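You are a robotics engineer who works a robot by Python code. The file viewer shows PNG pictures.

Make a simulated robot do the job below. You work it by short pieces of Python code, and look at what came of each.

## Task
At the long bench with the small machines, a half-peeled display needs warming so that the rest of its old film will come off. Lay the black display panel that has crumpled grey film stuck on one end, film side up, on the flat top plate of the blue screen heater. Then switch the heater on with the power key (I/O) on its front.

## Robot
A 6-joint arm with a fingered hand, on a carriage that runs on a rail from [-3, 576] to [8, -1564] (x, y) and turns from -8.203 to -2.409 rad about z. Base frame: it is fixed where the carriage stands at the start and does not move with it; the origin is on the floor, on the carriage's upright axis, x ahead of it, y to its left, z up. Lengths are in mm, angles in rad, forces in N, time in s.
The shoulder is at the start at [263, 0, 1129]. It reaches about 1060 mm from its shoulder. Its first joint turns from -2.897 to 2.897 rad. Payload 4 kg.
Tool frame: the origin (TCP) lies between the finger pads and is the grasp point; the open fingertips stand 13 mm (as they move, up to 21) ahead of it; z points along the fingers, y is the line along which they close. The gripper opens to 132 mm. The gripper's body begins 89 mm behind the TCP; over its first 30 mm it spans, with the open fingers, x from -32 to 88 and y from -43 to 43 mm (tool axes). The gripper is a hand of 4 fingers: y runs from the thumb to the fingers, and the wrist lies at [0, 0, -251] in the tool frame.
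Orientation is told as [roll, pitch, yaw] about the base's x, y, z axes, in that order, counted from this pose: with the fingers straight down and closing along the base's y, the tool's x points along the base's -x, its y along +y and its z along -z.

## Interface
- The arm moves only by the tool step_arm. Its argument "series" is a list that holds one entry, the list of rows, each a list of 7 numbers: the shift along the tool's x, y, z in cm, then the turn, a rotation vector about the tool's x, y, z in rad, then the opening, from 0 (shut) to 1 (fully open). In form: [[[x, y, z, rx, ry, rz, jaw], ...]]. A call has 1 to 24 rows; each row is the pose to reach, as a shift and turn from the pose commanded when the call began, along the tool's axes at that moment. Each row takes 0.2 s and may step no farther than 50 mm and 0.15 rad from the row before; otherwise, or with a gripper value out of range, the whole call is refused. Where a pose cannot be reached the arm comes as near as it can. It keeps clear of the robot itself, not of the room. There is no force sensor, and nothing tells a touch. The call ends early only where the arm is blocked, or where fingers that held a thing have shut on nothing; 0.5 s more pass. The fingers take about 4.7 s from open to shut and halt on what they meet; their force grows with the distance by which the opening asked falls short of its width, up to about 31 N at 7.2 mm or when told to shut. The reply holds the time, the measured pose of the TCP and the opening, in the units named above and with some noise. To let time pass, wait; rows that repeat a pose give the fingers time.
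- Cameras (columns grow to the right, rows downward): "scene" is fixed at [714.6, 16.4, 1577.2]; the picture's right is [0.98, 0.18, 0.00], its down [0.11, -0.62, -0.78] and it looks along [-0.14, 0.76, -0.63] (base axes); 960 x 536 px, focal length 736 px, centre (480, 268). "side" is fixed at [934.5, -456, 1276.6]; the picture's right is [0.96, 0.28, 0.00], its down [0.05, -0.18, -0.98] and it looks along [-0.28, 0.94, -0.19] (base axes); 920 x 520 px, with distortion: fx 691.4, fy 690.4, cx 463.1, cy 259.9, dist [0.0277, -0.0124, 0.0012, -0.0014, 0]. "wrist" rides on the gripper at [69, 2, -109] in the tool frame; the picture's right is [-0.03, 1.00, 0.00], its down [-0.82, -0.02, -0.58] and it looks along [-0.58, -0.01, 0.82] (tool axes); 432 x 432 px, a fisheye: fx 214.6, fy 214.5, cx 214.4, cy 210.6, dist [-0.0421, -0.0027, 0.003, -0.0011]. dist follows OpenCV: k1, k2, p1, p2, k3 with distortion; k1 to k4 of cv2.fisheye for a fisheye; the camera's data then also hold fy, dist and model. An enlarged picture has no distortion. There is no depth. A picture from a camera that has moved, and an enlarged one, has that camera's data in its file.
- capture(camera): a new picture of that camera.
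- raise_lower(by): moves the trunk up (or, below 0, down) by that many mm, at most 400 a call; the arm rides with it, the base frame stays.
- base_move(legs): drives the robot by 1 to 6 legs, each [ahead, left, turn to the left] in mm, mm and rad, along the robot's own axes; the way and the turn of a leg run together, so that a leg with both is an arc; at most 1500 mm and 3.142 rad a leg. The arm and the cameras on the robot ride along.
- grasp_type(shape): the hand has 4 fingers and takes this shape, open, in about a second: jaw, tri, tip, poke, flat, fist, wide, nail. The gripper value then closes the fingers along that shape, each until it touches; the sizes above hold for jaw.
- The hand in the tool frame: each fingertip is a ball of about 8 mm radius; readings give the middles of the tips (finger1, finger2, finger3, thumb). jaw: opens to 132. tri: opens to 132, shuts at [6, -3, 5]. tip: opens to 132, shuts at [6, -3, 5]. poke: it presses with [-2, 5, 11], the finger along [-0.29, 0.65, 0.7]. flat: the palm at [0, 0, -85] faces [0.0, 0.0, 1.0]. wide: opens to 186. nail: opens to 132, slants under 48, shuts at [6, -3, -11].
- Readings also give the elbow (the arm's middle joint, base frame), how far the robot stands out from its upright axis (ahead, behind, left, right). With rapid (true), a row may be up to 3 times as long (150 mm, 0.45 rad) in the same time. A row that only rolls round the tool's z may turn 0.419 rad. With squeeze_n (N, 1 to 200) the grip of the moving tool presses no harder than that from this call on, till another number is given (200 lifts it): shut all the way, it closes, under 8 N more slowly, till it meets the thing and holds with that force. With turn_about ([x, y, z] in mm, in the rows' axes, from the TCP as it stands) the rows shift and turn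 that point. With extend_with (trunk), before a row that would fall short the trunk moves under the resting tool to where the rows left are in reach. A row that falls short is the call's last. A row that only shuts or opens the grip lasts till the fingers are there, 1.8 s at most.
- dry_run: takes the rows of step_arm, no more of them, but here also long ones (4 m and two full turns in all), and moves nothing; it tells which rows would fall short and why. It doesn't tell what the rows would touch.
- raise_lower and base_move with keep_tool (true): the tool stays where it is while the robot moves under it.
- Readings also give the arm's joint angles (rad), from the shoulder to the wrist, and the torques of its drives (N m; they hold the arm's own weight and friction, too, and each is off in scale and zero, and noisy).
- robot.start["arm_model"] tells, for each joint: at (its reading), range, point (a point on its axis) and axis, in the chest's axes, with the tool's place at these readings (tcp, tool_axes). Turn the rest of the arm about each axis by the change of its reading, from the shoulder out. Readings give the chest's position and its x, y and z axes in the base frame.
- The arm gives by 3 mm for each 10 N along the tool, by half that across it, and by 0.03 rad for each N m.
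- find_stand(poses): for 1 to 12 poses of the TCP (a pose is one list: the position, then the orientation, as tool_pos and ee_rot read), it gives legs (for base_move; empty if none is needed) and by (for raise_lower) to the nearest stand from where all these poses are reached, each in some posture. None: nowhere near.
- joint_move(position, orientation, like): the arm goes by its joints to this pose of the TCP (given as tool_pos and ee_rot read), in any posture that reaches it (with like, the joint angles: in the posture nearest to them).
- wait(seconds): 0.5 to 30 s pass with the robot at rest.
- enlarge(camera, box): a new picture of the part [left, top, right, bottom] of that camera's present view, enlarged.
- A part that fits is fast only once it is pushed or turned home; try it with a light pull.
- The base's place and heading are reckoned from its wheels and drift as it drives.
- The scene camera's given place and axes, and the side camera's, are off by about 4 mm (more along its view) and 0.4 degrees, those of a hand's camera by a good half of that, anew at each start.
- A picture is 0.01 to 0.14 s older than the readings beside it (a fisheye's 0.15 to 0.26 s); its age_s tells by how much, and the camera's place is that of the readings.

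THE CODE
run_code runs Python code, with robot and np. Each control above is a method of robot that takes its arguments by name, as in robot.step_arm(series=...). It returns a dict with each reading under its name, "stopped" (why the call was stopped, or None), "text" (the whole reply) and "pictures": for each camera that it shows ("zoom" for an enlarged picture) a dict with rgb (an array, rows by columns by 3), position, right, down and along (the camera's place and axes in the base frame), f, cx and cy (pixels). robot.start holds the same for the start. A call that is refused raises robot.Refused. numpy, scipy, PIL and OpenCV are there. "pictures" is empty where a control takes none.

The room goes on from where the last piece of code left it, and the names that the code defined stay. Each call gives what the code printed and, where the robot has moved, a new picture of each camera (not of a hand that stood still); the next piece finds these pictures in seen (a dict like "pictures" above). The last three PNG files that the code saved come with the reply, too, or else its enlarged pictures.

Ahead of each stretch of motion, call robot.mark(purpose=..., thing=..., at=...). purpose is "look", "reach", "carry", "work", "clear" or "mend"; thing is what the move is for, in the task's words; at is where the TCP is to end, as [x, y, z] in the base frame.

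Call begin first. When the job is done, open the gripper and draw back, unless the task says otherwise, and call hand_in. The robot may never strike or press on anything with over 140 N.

Request:
begin()

```text
The code runs in /workdir/runs/start0.
time: 0.0
tool_pos: [301.4, 684.7, 1130.6]
ee_rot: [0.0, 0.001, -0.001]
grip_width: 131.7
shape: jaw
fingertips: [[18.2, 74.2, 5.7], [-17.9, 74.1, 4.9], [-17.7, -74.6, 4.2], [18.2, -74.7, 5.2]]
joint angles: [-1.513, 0.721, 0.0, 1.059, 0.0, 1.361, -0.058]
joint torques: [0.57, -21.74, 0.14, -13.59, 0.09, 0.17, 0.03]
elbow: [280.1, 309.6, 1419.0]
trunk travel left (down, up): [-444.0, 184.0]
robot x, y, heading: [-1.2, -0.4, 0.002]
stands out: [363.0, 300.0, 807.0, 1794.0]
chest position: [263.3, -0.3, 1128.5]
chest axes: [[1.0, 0.0, 0.0], [0.0, 1.0, 0.0], [0.0, 0.0, 1.0]]
at 0 s; pictures: scene, wrist, side
```

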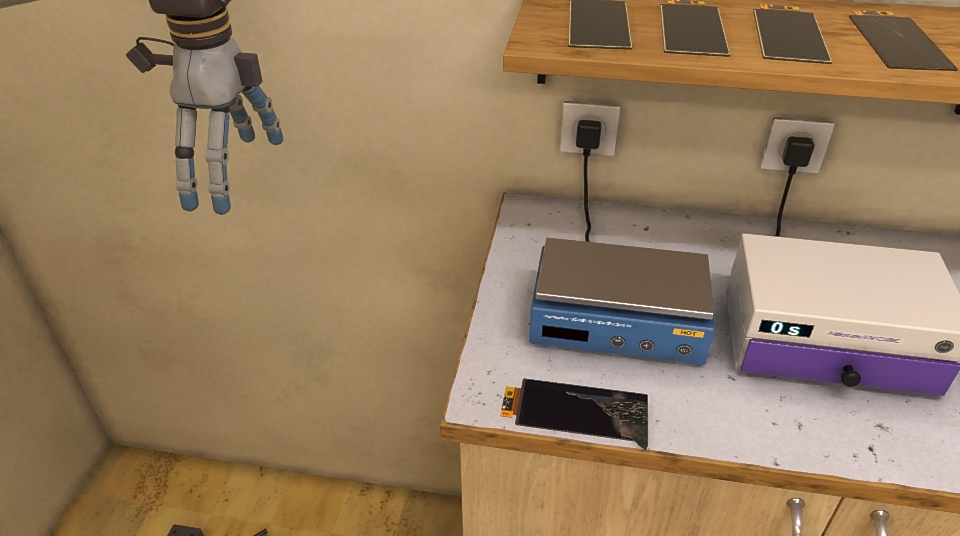

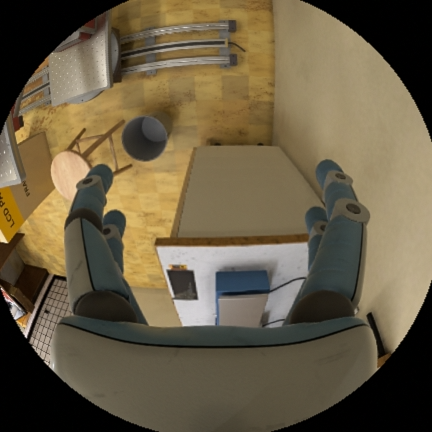

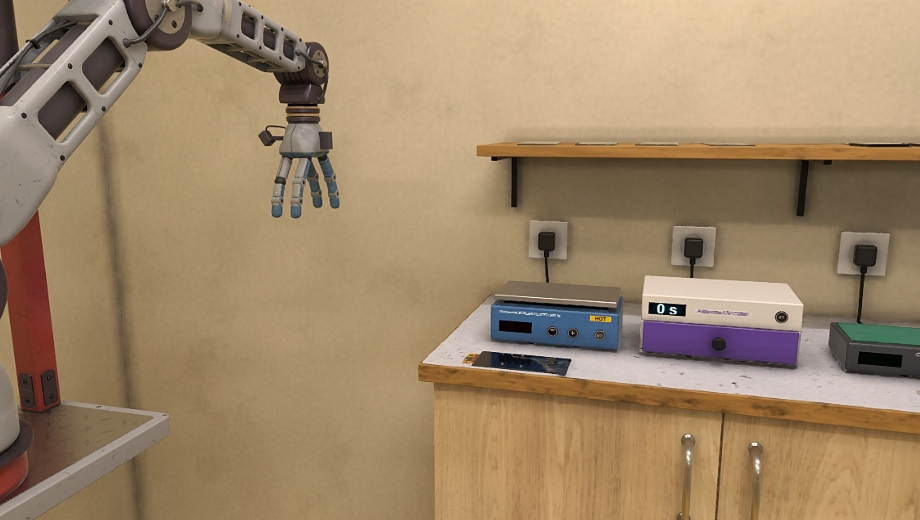

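```python
import json
from PIL import Image
print({k:v for k,v in robot.start.items() if k not in('pictures','text')})
for c,p in robot.start['pictures'].items():
    print(c,{k:v for k,v in p.items() if k!='rgb'})
Z={}
def zoom(name,cam,box):
    r=robot.enlarge(camera=cam,box=box)
    p=r['pictures']['zoom']; Z[name]=p
    Image.fromarray(p['rgb']).save(name+'.png')
    print(name,p['rgb'].shape,{k:v for k,v in p.items() if k!='rgb'})
zoom('sc_panel','scene',[490,350,670,470])
zoom('sd_panel','side',[450,320,600,400])
zoom('sc_heat','scene',[515,230,735,380])
```

```text
{'stopped': None, 'time': 0.0, 'tool_pos': [301.4, 684.7, 1130.6], 'ee_rot': [0.0, 0.001, -0.001], 'grip_width': 131.7, 'shape': 'jaw', 'fingertips': [[18.2, 74.2, 5.7], [-17.9, 74.1, 4.9], [-17.7, -74.6, 4.2], [18.2, -74.7, 5.2]], 'joint angles': [-1.513, 0.721, 0.0, 1.059, 0.0, 1.361, -0.058], 'joint torques': [0.57, -21.74, 0.14, -13.59, 0.09, 0.17, 0.03], 'elbow': [280.1, 309.6, 1419.0], 'trunk travel left (down, up)': [-444.0, 184.0], 'robot x, y, heading': [-1.2, -0.4, 0.002], 'stands out': [363.0, 300.0, 807.0, 1794.0], 'chest position': [263.3, -0.3, 1128.5], 'chest axes': [[1.0, 0.0, 0.0], [0.0, 1.0, 0.0], [0.0, 0.0, 1.0]], 'arm_model': {'at': [-1.51407, 0.7203, 0.0, 1.06011, 0.0, 1.36118, -0.05672], 'range': [[-2.86234, 2.86234], [-1.46608, 2.05949], [0.0, 0.0], [0.03491, 2.56563], [-2.86234, 2.86234], [-2.00713, 2.00713], [-3.00197, 3.00197]], 'point': [[0.0, 0.0, -162.5], [0.0, 0.0, 0.0], [4.8, 83.8, 95.6], [17.6, 309.3, 292.3], [24.7, 435.1, 306.4], [38.9, 684.8, 253.2], [38.9, 684.8, 183.2]], 'axis': [[0.0, 0.0, -1.0], [-0.9984, 0.0567, 0.0], [0.0, 0.0, 0.0], [-0.9984, 0.0567, 0.0], [0.0555, 0.9766, -0.208], [-0.9984, 0.0567, -0.0001], [0.0001, 0.0001, -1.0]], 'slides': [False, False, False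, False, False, False, False], 'tcp': [38.9, 684.8, 1.9], 'tool_axes': [[-1.0, 0.0, -0.0001], [0.0, 1.0, 0.0001], [0.0001, 0.0001, -1.0]]}}
scene {'position': array([ 714.6,   16.4, 1577.2]), 'right': array([0.984 , 0.1783, 0.    ]), 'down': array([ 0.1125, -0.6207, -0.7759]), 'along': array([-0.1384,  0.7635, -0.6308]), 'f': 736.3, 'cx': 480.0, 'cy': 268.0, 'age_s': 0.042}
wrist {'position': array([ 233.4,  685.7, 1238.8]), 'right': array([ 2.480e-02,  9.997e-01, -3.000e-04]), 'down': array([ 0.8164, -0.02  ,  0.5772]), 'along': array([ 0.577 , -0.0146, -0.8167]), 'f': 214.6, 'cx': 214.4, 'cy': 210.6, 'fy': 214.5, 'dist': array([-0.0421, -0.0027,  0.003 , -0.0011]), 'model': 'fisheye', 'age_s': 0.21}
side {'position': array([ 934.5, -456. , 1276.6]), 'right': array([0.9597, 0.281 , 0.    ]), 'down': array([ 0.0535, -0.1827, -0.9817]), 'along': array([-0.2759,  0.9421, -0.1904]), 'f': 691.4, 'cx': 463.1, 'cy': 259.9, 'fy': 690.4, 'dist': array([ 0.0277, -0.0124,  0.0012, -0.0014,  0.    ]), 'model': 'radial', 'age_s': 0.026}
sc_panel (536, 960, 3) {'position': array([ 714.6,   16.4, 1577.2]), 'right': array([0.984 , 0.1783, 0.    ]), 'down': array([ 0.1125, -0.6207, -0.7759]), 'along': array([-0.1384,  0.7635, -0.6308]), 'f': 3288.9, 'cx': 33.3, 'cy': -366.3, 'age_s': 0.042}
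sd_panel (518, 920, 3) {'position': array([ 934.5, -456. , 1276.6]), 'right': array([0.9597, 0.281 , 0.    ]), 'down': array([ 0.0535, -0.1827, -0.9817]), 'along': array([-0.2759,  0.9421, -0.1904]), 'f': 4242.9, 'cx': 80.2, 'cy': -355.5, 'age_s': 0.026}
sc_heat (536, 960, 3) {'position': array([ 714.6,   16.4, 1577.2]), 'right': array([0.984 , 0.1783, 0.    ]), 'down': array([ 0.1125, -0.6207, -0.7759]), 'along': array([-0.1384,  0.7635, -0.6308]), 'f': 2631.1, 'cx': -38.1, 'cy': 135.8, 'age_s': 0.042}
at 0 s; pictures: sc_panel.png, sd_panel.png, sc_heat.png
```

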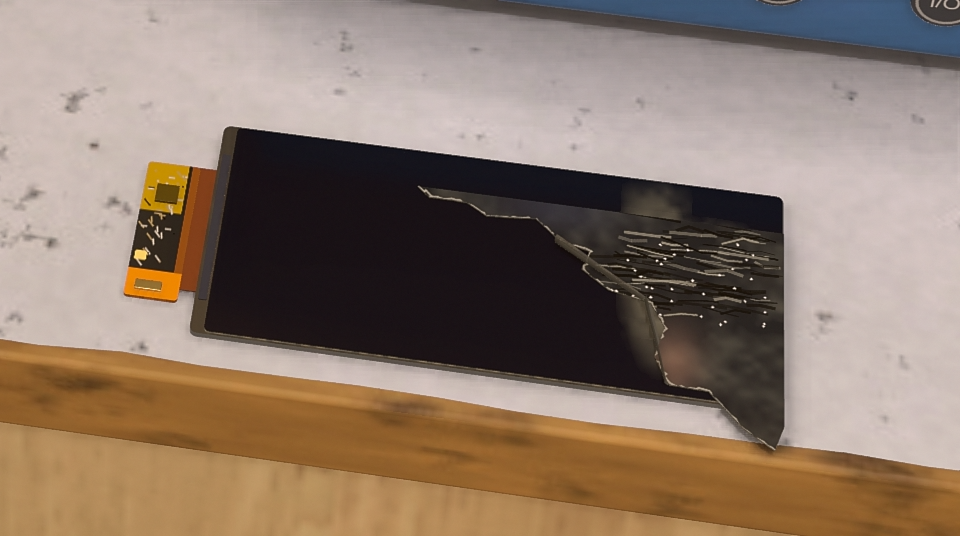

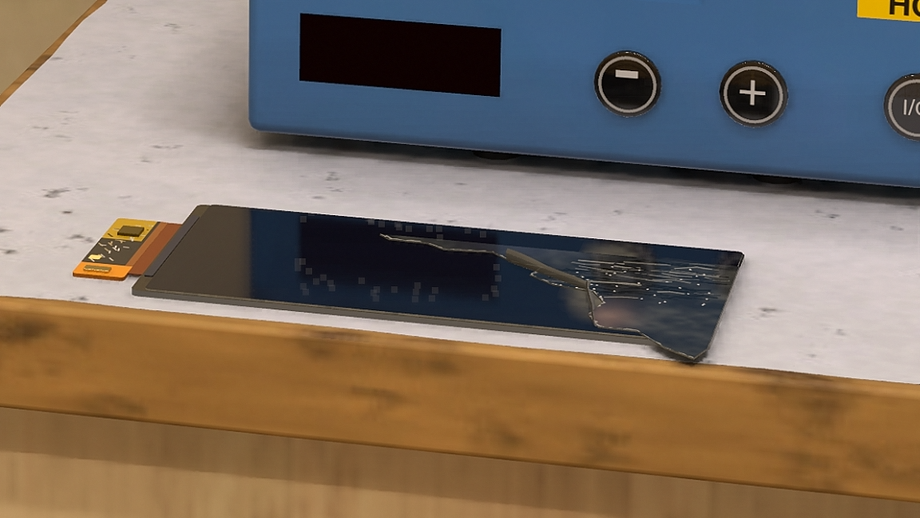

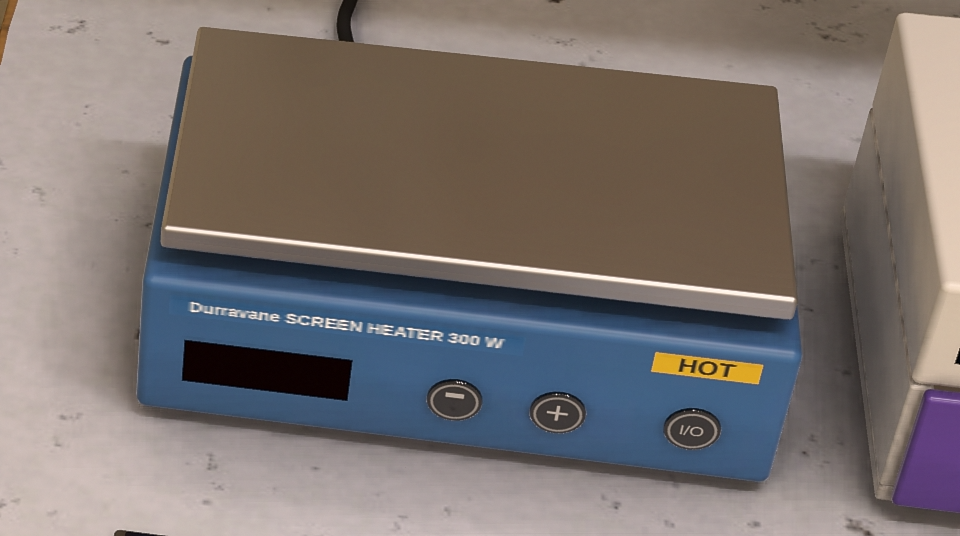

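```python
zoom('sd_heat','side',[480,270,635,357])
zoom('sc_shelf','scene',[560,0,960,100])
zoom('wr_a','wrist',[150,230,290,340])
```

```text
sd_heat (518, 920, 3) {'position': array([ 934.5, -456. , 1276.6]), 'right': array([0.9597, 0.281 , 0.    ]), 'down': array([ 0.0535, -0.1827, -0.9817]), 'along': array([-0.2759,  0.9421, -0.1904]), 'f': 4105.2, 'cx': -100.2, 'cy': -59.6, 'age_s': 0.026}
sc_shelf (536, 960, 3) {'position': array([ 714.6,   16.4, 1577.2]), 'right': array([0.984 , 0.1783, 0.    ]), 'down': array([ 0.1125, -0.6207, -0.7759]), 'along': array([-0.1384,  0.7635, -0.6308]), 'f': 1767.2, 'cx': -192.0, 'cy': 643.2, 'age_s': 0.042}
wr_a (432, 432, 3) {'position': array([ 233.4,  685.7, 1238.8]), 'right': array([ 2.480e-02,  9.997e-01, -3.000e-04]), 'down': array([ 0.8164, -0.02  ,  0.5772]), 'along': array([ 0.577 , -0.0146, -0.8167]), 'f': 538.1, 'cx': 196.6, 'cy': -10.0, 'age_s': 0.21}
at 0 s; pictures: sd_heat.png, sc_shelf.png, wr_a.png
```

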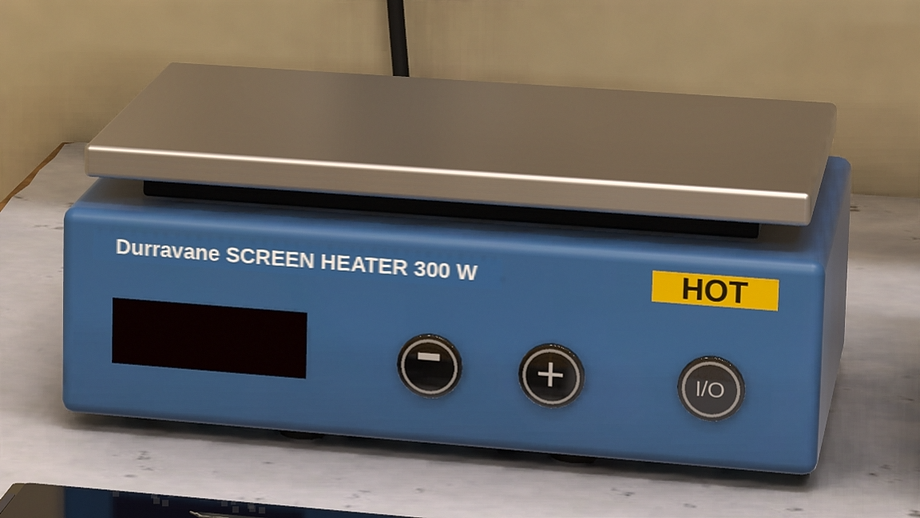

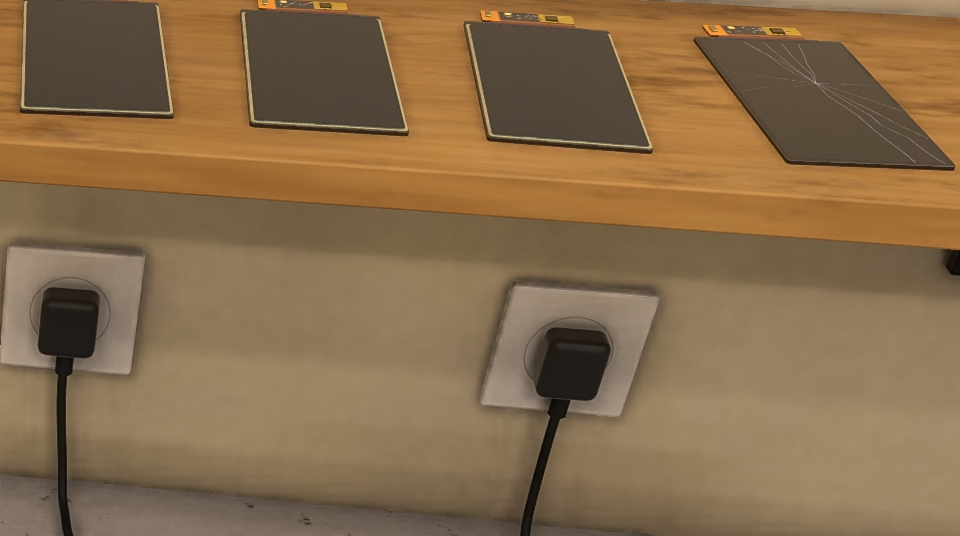

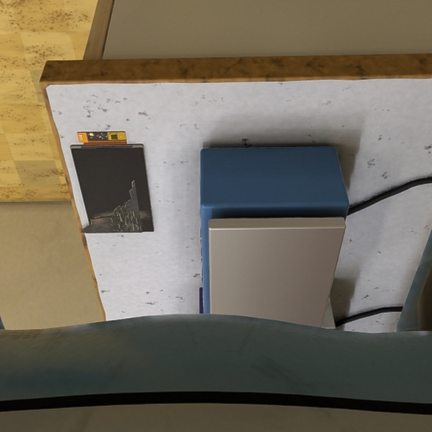

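```python
import cv2
from scipy.spatial.transform import Rotation as Rot
def ray(p,u,v):
    if isinstance(p,str): p=Z[p]
    if 'dist' in p and p.get('model'):
        K=np.array([[p['f'],0,p['cx']],[0,p.get('fy',p['f']),p['cy']],[0,0,1.]])
        pt=np.array([[[u,v]]],float)
        if p['model']=='fisheye': x,y=cv2.fisheye.undistortPoints(pt,K,np.array(p['dist'],float))[0,0]
        else: x,y=cv2.undistortPoints(pt,K,np.array(p['dist'],float))[0,0]
    else:
        x=(u-p['cx'])/p['f']; y=(v-p['cy'])/p['f']
    d=np.array(p['along'])+x*np.array(p['right'])+y*np.array(p['down'])
    return np.array(p['position'],float),d/np.linalg.norm(d)
def tri(*obs):
    A=np.zeros((3,3));b=np.zeros(3);rs=[ray(*o) for o in obs]
    for o,d in rs:
        M=np.eye(3)-np.outer(d,d);A+=M;b+=M@o
    X=np.linalg.solve(A,b)
    return X.round(1),[round(float(np.linalg.norm(np.cross(X-o,d))),1) for o,d in rs]
def onz(p,u,v,z):
    o,d=ray(p,u,v); return (o+d*(z-o[2])/d[2]).round(1)
pts={
'panel FL':[('sc_panel',191,330),('sd_panel',132,290),('wr_a',70,147)],
'panel BL':[('sc_panel',226,126),('sd_panel',199,205),('wr_a',143,145)],
'panel BR':[('sc_panel',783,197),('sd_panel',745,252),('wr_a',154,231)],
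'film tip':[('sc_panel',774,449),('sd_panel',694,361)],
'film start':[('sc_panel',419,186),('sd_panel',381,235),('wr_a',133,180)],
'chip':[('sc_panel',167,193),('sd_panel',131,230),('wr_a',114,136)],
'flexFL':[('sc_panel',124,294),('sd_panel',72,275),('wr_a',77,132)],
'plate FL':[('sc_heat',163,227),('sd_heat',87,146),('wr_a',209,227)],
'plate BL':[('sc_heat',199,27),('sd_heat',171,63),('wr_a',345,224)],
'plate BR':[('sc_heat',777,87),('sd_heat',836,103)],
'plate FR':[('sc_heat',796,298),('sd_heat',810,194)],
'IO':[('sc_heat',691,431),('sd_heat',710,389)],
'plus':[('sc_heat',557,413),('sd_heat',550,375)],
'minus':[('sc_heat',454,396),('sd_heat',428,357)],
'dispTL':[('sc_heat',185,340),('sd_heat',113,298)],
'dispTR':[('sc_heat',352,360),('sd_heat',307,312)],
'dispBL':[('sc_heat',182,380),('sd_heat',112,362)],
'dispBR':[('sc_heat',348,401),('sd_heat',306,379)],
'hotTL':[('sc_heat',654,352),('sd_heat',653,271)],
'hotTR':[('sc_heat',763,365),('sd_heat',779,280)],
'hotBL':[('sc_heat',651,371),('sd_heat',652,301)],
'hotBR':[('sc_heat',759,384),('sd_heat',778,311)],
}
for k,o in pts.items():
    print(k,tri(*o[:2]), tri(*o) if len(o)>2 else '', tri(o[0],o[2]) if len(o)>2 else '')
S=robot.start['pictures']
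print('bench corner',tri((S['scene'],441,423),(S['side'],419,365),('wr_a',41,82)))
print('shelf corner',tri((S['scene'],504,56),(S['side'],477,147)))
print('bench back corner',tri((S['scene'],504,193),('sd_heat',64,143)))
```

```text
panel FL (array([654.5, 559.2, 901.7]), [3.1, 3.1]) (array([654.5, 555. , 903.6]), [4.6, 2.2, 2.5]) (array([655.6, 555.3, 903.9]), [3.5, 3.5])
panel BL (array([653.9, 630.3, 902. ]), [3.3, 3.3]) (array([653.9, 625.7, 903.7]), [4.9, 2.1, 2.9]) (array([655.1, 626. , 903.8]), [3.8, 3.8])
panel BR (array([804.2, 630.3, 903.4]), [3.3, 3.3]) (array([803.4, 626. , 904.1]), [5.3, 1.8, 3.9]) (array([804.9, 626.4, 903.7]), [4.5, 4.5])
film tip (array([802.6, 547.5, 902.4]), [3.2, 3.2])  
film start (array([708. , 617.3, 903. ]), [3.2, 3.2]) (array([707.7, 611.6, 904.9]), [5.3, 1.8, 3.6]) (array([708.7, 611.9, 905.2]), [4.5, 4.5])
chip (array([641.7, 603.4, 902.4]), [3.0, 3.0]) (array([641.3, 599.4, 903.4]), [4.9, 1.6, 3.5]) (array([642.4, 599.6, 903.2]), [4.2, 4.2])
flexFL (array([635.5, 568.6, 900.7]), [3.2, 3.2]) (array([635.3, 564.6, 902.2]), [4.8, 2.0, 2.9]) (array([636.4, 564.9, 902.2]), [3.8, 3.8])
plate FL (array([658.6, 693.4, 986.4]), [3.0, 3.0]) (array([658.6, 687.9, 987.2]), [5.2, 1.6, 3.9]) (array([659.8, 688.3, 986.9]), [4.5, 4.5])
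plate BL (array([658.3, 808.6, 986.7]), [3.0, 3.0]) (array([658.3, 802.1, 987.3]), [5.5, 1.6, 4.7]) (array([659.8, 802.8, 986.5]), [5.0, 5.0])
plate BR (array([868.1, 807. , 988.3]), [3.4, 3.4])  
plate FR (array([868.2, 693.6, 987.5]), [3.2, 3.2])  
IO (array([843.6, 683.4, 931.1]), [3.3, 3.3])  
plus (array([798.4, 683.9, 931.1]), [3.4, 3.4])  
minus (array([763.1, 683.6, 933.5]), [3.3, 3.3])  
dispTL (array([669.2, 685. , 943. ]), [3.2, 3.2])  
dispTR (array([727.2, 684.6, 943.7]), [3.2, 3.2])  
dispBL (array([669.1, 685.2, 923.3]), [3.3, 3.3])  
dispBR (array([727.4, 685.1, 923.3]), [3.4, 3.4])  
hotTL (array([826.1, 685.1, 963.9]), [3.1, 3.1])  
hotTR (array([861.3, 684.6, 964.3]), [3.3, 3.3])  
hotBL (array([826.3, 684.9, 955.2]), [3.3, 3.3])  
hotBR (array([861.6, 684.7, 955.3]), [3.5, 3.5])  
bench corner (array([569.9, 542.9, 900.2]), [4.9, 2.4, 2.7])
shelf corner (array([ 596.8,  800. , 1239.2]), [3.2, 3.2])
bench back corner (array([ 567.1, 1035.1,  900.6]), [3.5, 3.5])
at 0 s; pictures: none, as the robot has not moved
```

```python
zoom('sc_hand','scene',[150,110,320,220])
zoom('sd_hand','side',[240,150,390,235])
r=robot.capture(camera='wrist'); W0=r['pictures']['wrist']
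Image.fromarray(W0['rgb']).resize((1296,1296),Image.LANCZOS).save('w0.png')
print(r['text'])
```

```text
sc_hand (536, 960, 3) {'position': array([ 714.6,   16.4, 1577.2]), 'right': array([0.984 , 0.1783, 0.    ]), 'down': array([ 0.1125, -0.6207, -0.7759]), 'along': array([-0.1384,  0.7635, -0.6308]), 'f': 3587.9, 'cx': 1673.8, 'cy': 769.9, 'age_s': 0.042}
sd_hand (518, 920, 3) {'position': array([ 934.5, -456. , 1276.6]), 'right': array([0.9597, 0.281 , 0.    ]), 'down': array([ 0.0535, -0.1827, -0.9817]), 'along': array([-0.2759,  0.9421, -0.1904]), 'f': 4206.6, 'cx': 1358.0, 'cy': 669.3, 'age_s': 0.026}
taken
at 0 s; pictures: sc_hand.png, sd_hand.png, w0.png
```

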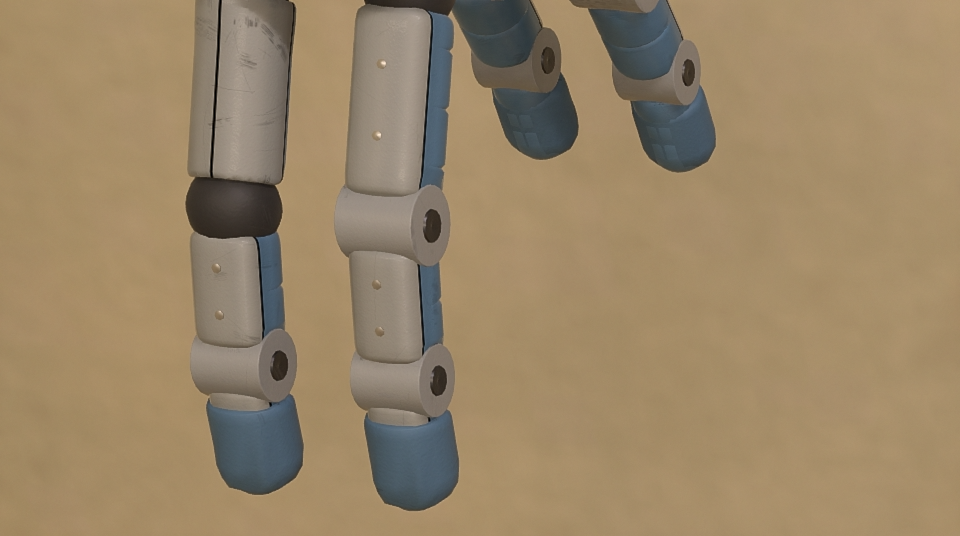

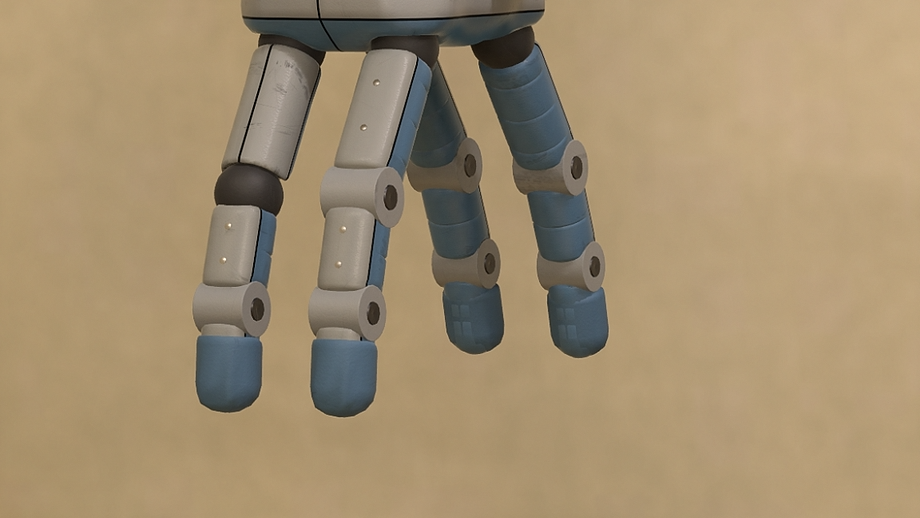

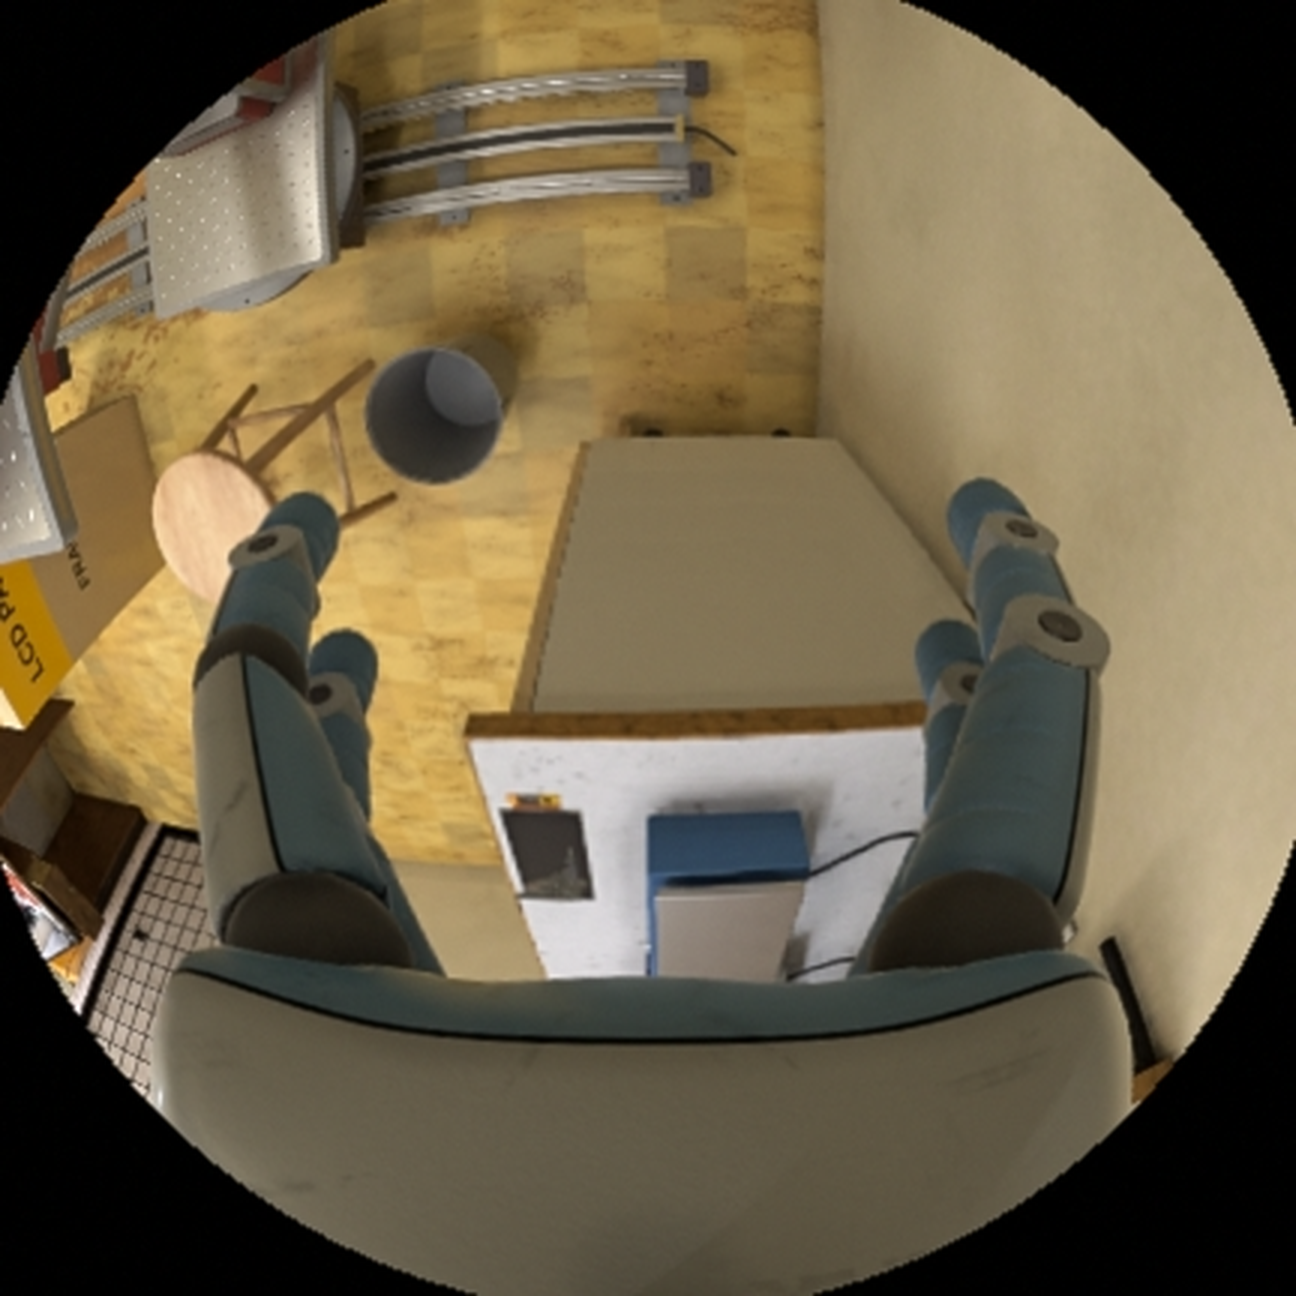

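```python
from scipy.optimize import least_squares
R0=np.diag([-1.,1,-1])
def Rof(e): return Rot.from_euler('xyz',e).as_matrix()@R0
def eof(R): return Rot.from_matrix(R@R0.T).as_euler('xyz')
def camof(p):
    pos=np.array(p['position'])
    if np.linalg.norm(pos-S['scene']['position'])<1: return 0
    if np.linalg.norm(pos-S['side']['position'])<1: return 1
    return 2
CAL=np.zeros((3,6))
def axes(p,cal=None):
    c=(CAL if cal is None else cal)[camof(p)]
    A=np.array([p['right'],p['down'],p['along']],float).T
    return np.array(p['position'],float)+A@c[:3], A@Rot.from_rotvec(c[3:]).as_matrix()
def norm_xy(p,u,v):
    if p.get('model'):
        K=np.array([[p['f'],0,p['cx']],[0,p.get('fy',p['f']),p['cy']],[0,0,1.]])
        pt=np.array([[[u,v]]],float)
        if p['model']=='fisheye': return cv2.fisheye.undistortPoints(pt,K,np.array(p['dist'],float))[0,0]
        return cv2.undistortPoints(pt,K,np.array(p['dist'],float))[0,0]
    return np.array([(u-p['cx'])/p['f'],(v-p['cy'])/p['f']])
def P(p): return Z[p] if isinstance(p,str) else p
def ray(p,u,v):
    p=P(p);o,A=axes(p);x,y=norm_xy(p,u,v);d=A@[x,y,1];return o,d/np.linalg.norm(d)
def projn(p,X,cal=None):
    o,A=axes(p,cal);c=A.T@(np.array(X,float)-o);return c[:2]/c[2]
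def proj(p,X):
    p=P(p);n=projn(p,X)
    if p.get('model'):
        K=np.array([[p['f'],0,p['cx']],[0,p.get('fy',p['f']),p['cy']],[0,0,1.]])
        if p['model']=='fisheye': return cv2.fisheye.distortPoints(n.reshape(1,1,2),K,np.array(p['dist'],float))[0,0]
        return cv2.projectPoints(np.array([[n[0],n[1],1.]]),np.zeros(3),np.zeros(3),K,np.array(p['dist'],float))[0][0,0]
    return n*p['f']+[p['cx'],p['cy']]
T0=np.array([301.8,684.6,1130.5])
tips=[T0+R0@np.array(t) for t in [[18,74.3,5],[-18,74.3,5],[-18,-74.3,5],[18,-74.3,5]]]
known=[]
for X,a,b,w in zip(tips,[(543,125),(680,138),(415,470),(260,454)],[(475,326),(579,330),(343,386),(228,381)],[(983,512),(947,650),(345,661),(303,526)]):
    known+= [(X,('sc_hand',)+a,0.0008),(X,('sd_hand',)+b,0.0007),(X,(W0,w[0]/3-.33,w[1]/3-.33),0.008)]
    print(X,tri(('sc_hand',)+a,('sd_hand',)+b),proj('sc_hand',X).round(),a,proj('sd_hand',X).round(),b,(proj(W0,X)*3).round(),w)
pts['bench corner']=[(S['scene'],441,423),(S['side'],419,365),('wr_a',41,82)]
pts['shelf corner']=[(S['scene'],504,56),(S['side'],477,147)]
pts['pinT']=[('sc_hand',279,366),('sd_hand',257,309)]
pts['pin3']=[('sc_hand',438,381),('sd_hand',373,314)]
pts['pin1']=[('sc_hand',548,60),('sd_hand',489,263)]
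pts['pin2']=[('sc_hand',688,72),('sd_hand',595,266)]
def ba(extra=None):
    global CAL
    names=list(pts); X0=np.array([tri(*pts[k])[0] for k in names])
    sig=np.array([[3,3,5,.005,.005,.005]]*2+[[2,2,3,.003,.003,.003]])
    NO={k:[(P(o[0]),norm_xy(P(o[0]),o[1],o[2])) for o in pts[k]] for k in names}
    def res(x):
        cal=x[:18].reshape(3,6)*sig;X=dict(zip(names,x[18:].reshape(-1,3)));r=list(x[:18])
        for k in names:
            for p,n in NO[k]:
                r+=list((projn(p,X[k],cal)-n)/(max(1.2/p['f'],0.0004)))
        for Xk,o,s in known:
            p=P(o[0]);r+=list((projn(p,Xk,cal)-norm_xy(p,o[1],o[2]))/s)
        for g in (['panel FL','panel BL','panel BR'],['plate FL','plate BL','plate BR','plate FR'],['dispTL','dispTR'],['IO','plus']):
            z=np.array([X[k][2] for k in g]);r+=list((z-z.mean())/0.3)
        if extra: r+=extra(X)
        return np.array(r)
    s=least_squares(res,np.r_[(CAL/sig).ravel(),X0.ravel()],loss='soft_l1')
    CAL=s.x[:18].reshape(3,6)*sig
    cov=np.linalg.inv(s.jac.T@s.jac);sd=np.sqrt(np.diag(cov))[18:].reshape(-1,3)
    X=dict(zip(names,s.x[18:].reshape(-1,3)))
    print('cost',s.cost,len(s.fun));print(CAL.round(4))
    for k,e in zip(names,sd): print(k,X[k].round(1),e.round(1))
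    return X
np.set_printoptions(suppress=True)
X=ba()
```

```text
[ 283.8  758.9 1125.5] (array([ 281.9,  766.7, 1126.4]), [2.8, 2.8]) [526. 145.] (543, 125) [478. 332.] (475, 326) [990. 512.] (983, 512)
[ 319.8  758.9 1125.5] (array([ 319. ,  766.5, 1126.4]), [2.9, 2.9]) [660. 157.] (680, 138) [579. 336.] (579, 330) [955. 647.] (947, 650)
[ 319.8  610.3 1125.5] (array([ 319.6,  615.4, 1126.3]), [2.3, 2.3]) [395. 487.] (415, 470) [343. 392.] (343, 386) [343. 659.] (345, 661)
[ 283.8  610.3 1125.5] (array([ 282.6,  615. , 1126.4]), [2.4, 2.4]) [244. 470.] (260, 454) [231. 387.] (228, 381) [301. 527.] (303, 526)
cost 8.335260326837396 183
[[-0.5986  0.7892  2.5776 -0.005  -0.0053  0.0034]
 [ 0.2666 -0.7222  1.9524 -0.0021 -0.0003  0.0014]
 [ 0.7908  0.2462 -2.1213  0.0016  0.0014  0.0009]]
panel FL [652.6 553.6 901.7] [1.2 1.3 1.2]
panel BL [651.9 624.3 901.7] [1.2 1.3 1.2]
panel BR [801.3 625.2 901.9] [1.6 1.6 1.3]
film tip [799.8 542.6 901.5] [1.6 1.6 1.4]
film start [705.7 611.2 902.6] [1.3 1.5 1.3]
chip [639.7 598.  901.7] [1.2 1.3 1.2]
flexFL [633.6 563.3 900.4] [1.2 1.3 1.2]
plate FL [656.8 687.1 985.4] [1.2 1.3 1.1]
plate BL [656.3 801.1 985.3] [1.2 1.5 1.1]
plate BR [865.  801.2 985.5] [1.8 2.1 1.2]
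plate FR [865.1 688.2 985.4] [1.8 1.8 1.2]
IO [840.4 677.5 929.6] [1.7 1.8 1.4]
plus [795.5 678.2 929.6] [1.6 1.7 1.4]
minus [760.5 677.7 932.2] [1.5 1.8 1.4]
dispTL [667.2 678.6 942.2] [1.2 1.5 1.2]
dispTR [724.8 678.8 942.3] [1.4 1.6 1.2]
dispBL [667.1 679.  922.5] [1.3 1.7 1.3]
dispBR [725.  679.  922.2] [1.4 1.7 1.4]
hotTL [823.1 679.4 962.1] [1.7 1.9 1.4]
hotTR [858.2 679.  962.4] [1.8 1.9 1.4]
hotBL [823.3 679.2 953.5] [1.7 1.9 1.4]
hotBR [858.4 679.1 953.5] [1.8 1.9 1.5]
bench corner [568.3 541.5 899.1] [1.4 1.4 1.6]
shelf corner [ 596.4  793.6 1236.4] [1.9 6.4 2.5]
pinT [ 291.2  614.7 1146.4] [1.  1.5 0.8]
pin3 [ 327.9  615.8 1145.9] [1.  1.5 0.8]
pin1 [ 290.9  755.9 1146.3] [1.1 2.  0.9]
pin2 [ 327.9  756.  1146.3] [1.  1.9 0.9]
at 0 s; pictures: none, as the robot has not moved
```

```python
zoom('sd_wrist','side',[190,25,430,160])
zoom('sd_shelf','side',[465,120,665,232])
zoom('sc_shelf2','scene',[490,0,690,112])
for uv in [(0,340),(200,364),(400,389),(600,421),(800,447),(955,470)]: print('edge sc',onz('sc_panel',*uv,899.5))
for uv in [(0,297),(200,314),(400,332),(600,352),(800,372)]: print('edge sd',onz('sd_panel',*uv,899.5))
for n,uv,z in [('bin top',(145,116),300),('bin top c',(145,138),300),('bin',(153,128),0),('stool leg',(124,121),0),('stool leg',(85,129),0),('stool leg',(131,166),0),('seat',(72,175),600),('railend',(233,60),40),('plat',(112,87),200),('plat',(53,105),200)]:
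    print(n,onz(W0,*uv,z))
```

```text
sd_wrist (518, 920, 3) {'position': array([ 934.5, -456. , 1276.6]), 'right': array([0.9597, 0.281 , 0.    ]), 'down': array([ 0.0535, -0.1827, -0.9817]), 'along': array([-0.2759,  0.9421, -0.1904]), 'f': 2649.2, 'cx': 1043.0, 'cy': 899.3, 'age_s': 0.026}
sd_shelf (518, 920, 3) {'position': array([ 934.5, -456. , 1276.6]), 'right': array([0.9597, 0.281 , 0.    ]), 'down': array([ 0.0535, -0.1827, -0.9817]), 'along': array([-0.2759,  0.9421, -0.1904]), 'f': 3184.3, 'cx': -9.0, 'cy': 645.6, 'age_s': 0.026}
sc_shelf2 (536, 960, 3) {'position': array([ 714.6,   16.4, 1577.2]), 'right': array([0.984 , 0.1783, 0.    ]), 'down': array([ 0.1125, -0.6207, -0.7759]), 'along': array([-0.1384,  0.7635, -0.6308]), 'f': 3523.8, 'cx': -46.4, 'cy': 1282.6, 'age_s': 0.042}
edge sc [604.5 543.7 899.5]
edge sc [656.1 545.1 899.5]
edge sc [707.  546.2 899.5]
edge sc [757.1 545.2 899.5]
edge sc [806.4 546.  899.5]
edge sc [843.9 545.7 899.5]
edge sd [619.6 544.2 899.5]
edge sd [672.6 546.3 899.5]
edge sd [724.6 547.6 899.5]
edge sd [775.5 547.5 899.5]
edge sd [825.2 547.5 899.5]
bin top [367.5 372.9 300. ]
bin top c [474.  359.4 300. ]
bin [492.5 314.6   0. ]
stool leg [422.  130.9   0. ]
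stool leg [ 421.9 -174.9    0. ]
stool leg [732.1 125.8   0. ]
seat [498.6 123.  600. ]
railend [106.8 789.5  40. ]
plat [193.2 174.9 200. ]
plat [ 184.5 -256.2  200. ]
at 0 s; pictures: sd_wrist.png, sd_shelf.png, sc_shelf2.png
```

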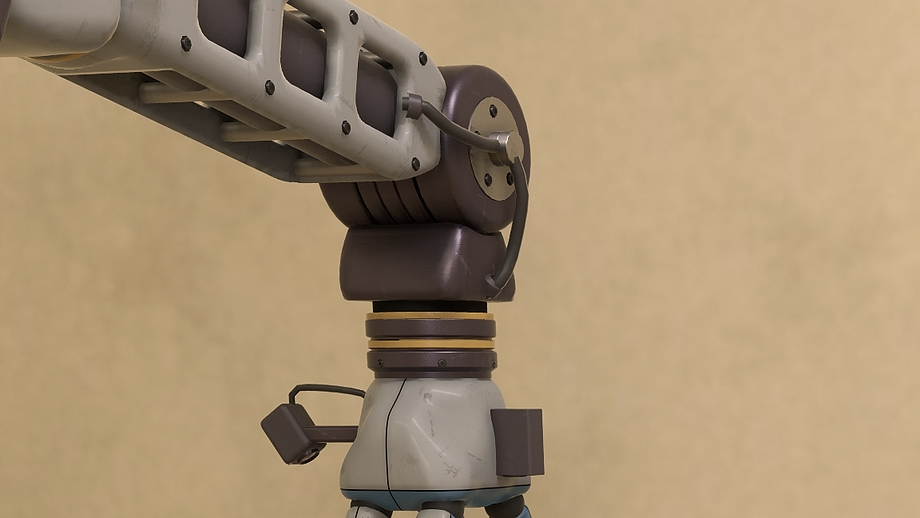

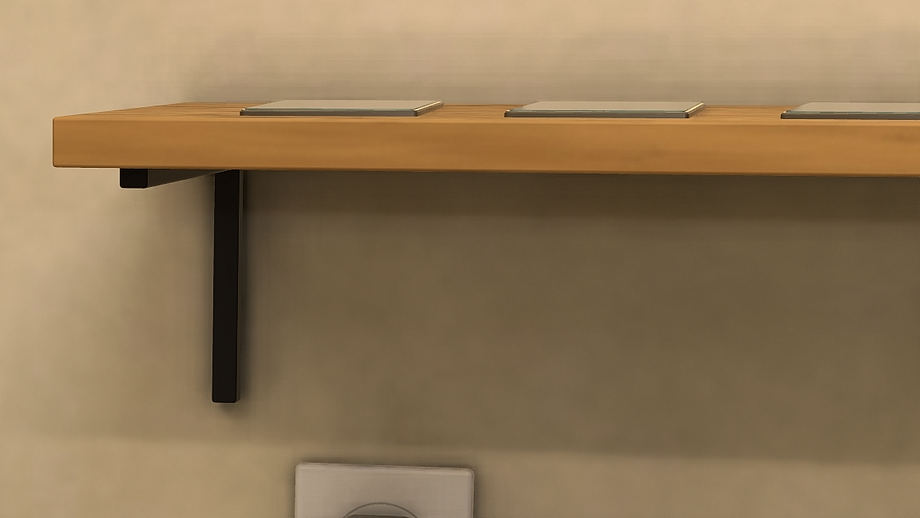

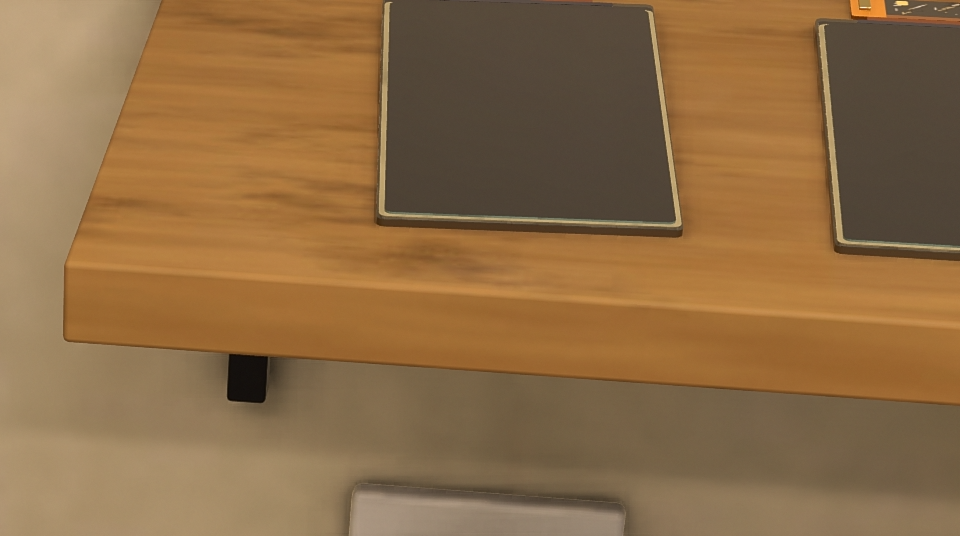

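```python
print('shelf top',tri(('sc_shelf2',66,266),('sd_shelf',53,118)),'bot',tri(('sc_shelf2',64,340),('sd_shelf',53,166)))
print('shelf panel',tri(('sc_shelf2',377,224),('sd_shelf',240,115)),tri(('sc_shelf2',682,236),('sd_shelf',416,116)))
def ony(p,u,v,y):
    o,d=ray(p,u,v); return (o+d*(y-o[1])/d[1]).round(1)
print('wrist cap',ony('sd_wrist',497,148,684.6),'stud',ony('sd_wrist',516,148,684.6),'top',ony('sd_wrist',480,65,684.6))
poses=[[727,589,910,0,0,0],[761,727,1030,0,0,0],[761,727,995,0,0,0],[840,675,935,0.8,0,0],[840,620,935,0.8,0,0]]
print(robot.find_stand(poses=poses)['text'])
```

```text
shelf top (array([ 596.5,  788.2, 1239.1]), [0.4, 0.4]) bot (array([ 596. ,  790.1, 1220.1]), [0.4, 0.4])
shelf panel (array([ 665.3,  822.4, 1239.9]), [0.4, 0.4]) (array([ 735.9,  826.8, 1239.9]), [0.6, 0.6])
wrist cap [ 339.7  684.6 1381.7] stud [ 349.3  684.6 1381.5] top [ 332.7  684.6 1418.5]
legs: [[-1.9, 369.2, 0.0]]
by: 0.0
at 0 s; pictures: scene, wrist, side
```

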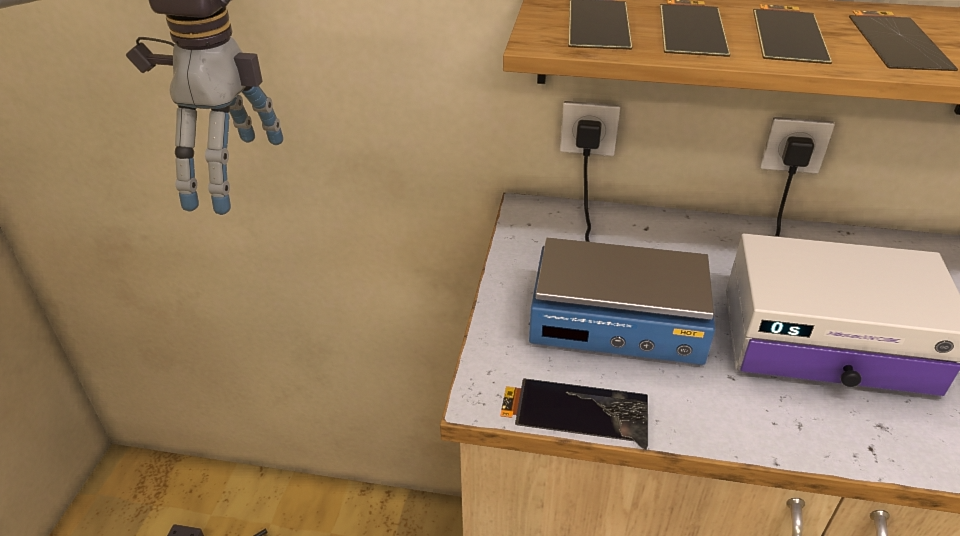

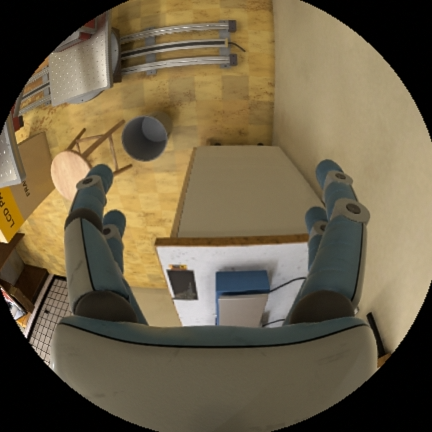

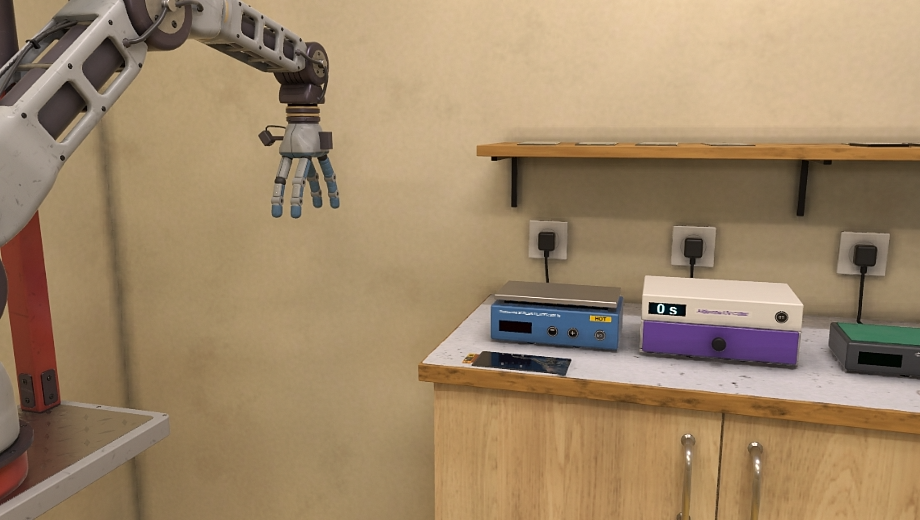

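```python
robot.mark(purpose='reach',thing='black display panel with crumpled grey film',at=[727,589,912])
r=robot.base_move(legs=[[-1.5,300,0]],keep_tool=True);print(r['text'])
r=robot.grasp_type(shape='nail');print(r['text'])
last=r
zoom('sc_hand1','scene',[130,90,330,220])
zoom('sd_hand1','side',[240,150,390,235])
```

```text
time: 0.7
tool_pos: [301.5, 684.9, 1130.4]
ee_rot: [0.0, 0.001, -0.001]
grip_width: 131.7
shape: jaw
fingertips: [[18.2, 74.2, 5.7], [-17.9, 74.1, 4.9], [-17.7, -74.6, 4.2], [18.2, -74.7, 5.2]]
joint angles: [-1.513, 0.717, 0.0, 1.066, 0.0, 1.358, -0.058]
joint torques: [0.96, -21.53, 0.35, -14.02, 0.09, 0.31, -0.06]
elbow: [279.3, 309.0, 1422.4]
trunk travel left (down, up): [-444.0, 184.0]
robot x, y, heading: [2.3, 0.8, -0.003]
stands out: [363.0, 300.0, 806.0, 1796.0]
chest position: [263.7, 1.6, 1129.1]
chest axes: [[1.0, 0.0, 0.0], [0.0, 1.0, -0.0001], [0.0, 0.0001, 1.0]]
cut short: leg 1
time: 1.6
tool_pos: [301.6, 684.6, 1130.3]
ee_rot: [0.0, 0.001, -0.001]
grip_width: 131.7
shape: nail
fingertips: [[18.2, 74.2, 5.7], [-17.9, 74.1, 4.9], [-17.7, -74.6, 4.2], [18.2, -74.7, 5.2]]
joint angles: [-1.513, 0.717, 0.0, 1.066, 0.0, 1.358, -0.058]
joint torques: [1.41, -21.78, 0.04, -14.27, 0.02, 0.13, 0.03]
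elbow: [279.3, 309.0, 1422.4]
trunk travel left (down, up): [-444.0, 184.0]
robot x, y, heading: [2.3, 0.7, -0.003]
stands out: [363.0, 300.0, 806.0, 1795.0]
chest position: [263.7, 1.4, 1129.1]
chest axes: [[1.0, 0.0, 0.0], [0.0, 1.0, 0.0], [0.0, 0.0, 1.0]]
sc_hand1 (536, 960, 3) {'position': array([ 714.6,   16.4, 1577.2]), 'right': array([0.984 , 0.1783, 0.    ]), 'down': array([ 0.1125, -0.6207, -0.7759]), 'along': array([-0.1384,  0.7635, -0.6308]), 'f': 3035.9, 'cx': 1510.8, 'cy': 733.9, 'age_s': 0.037}
sd_hand1 (518, 920, 3) {'position': array([ 934.5, -456. , 1276.6]), 'right': array([0.9597, 0.281 , 0.    ]), 'down': array([ 0.0535, -0.1827, -0.9817]), 'along': array([-0.2759,  0.9421, -0.1904]), 'f': 4206.6, 'cx': 1358.0, 'cy': 669.3, 'age_s': 0.021}
at 2 s; pictures: scene, wrist, side, sc_hand1.png, sd_hand1.png
```

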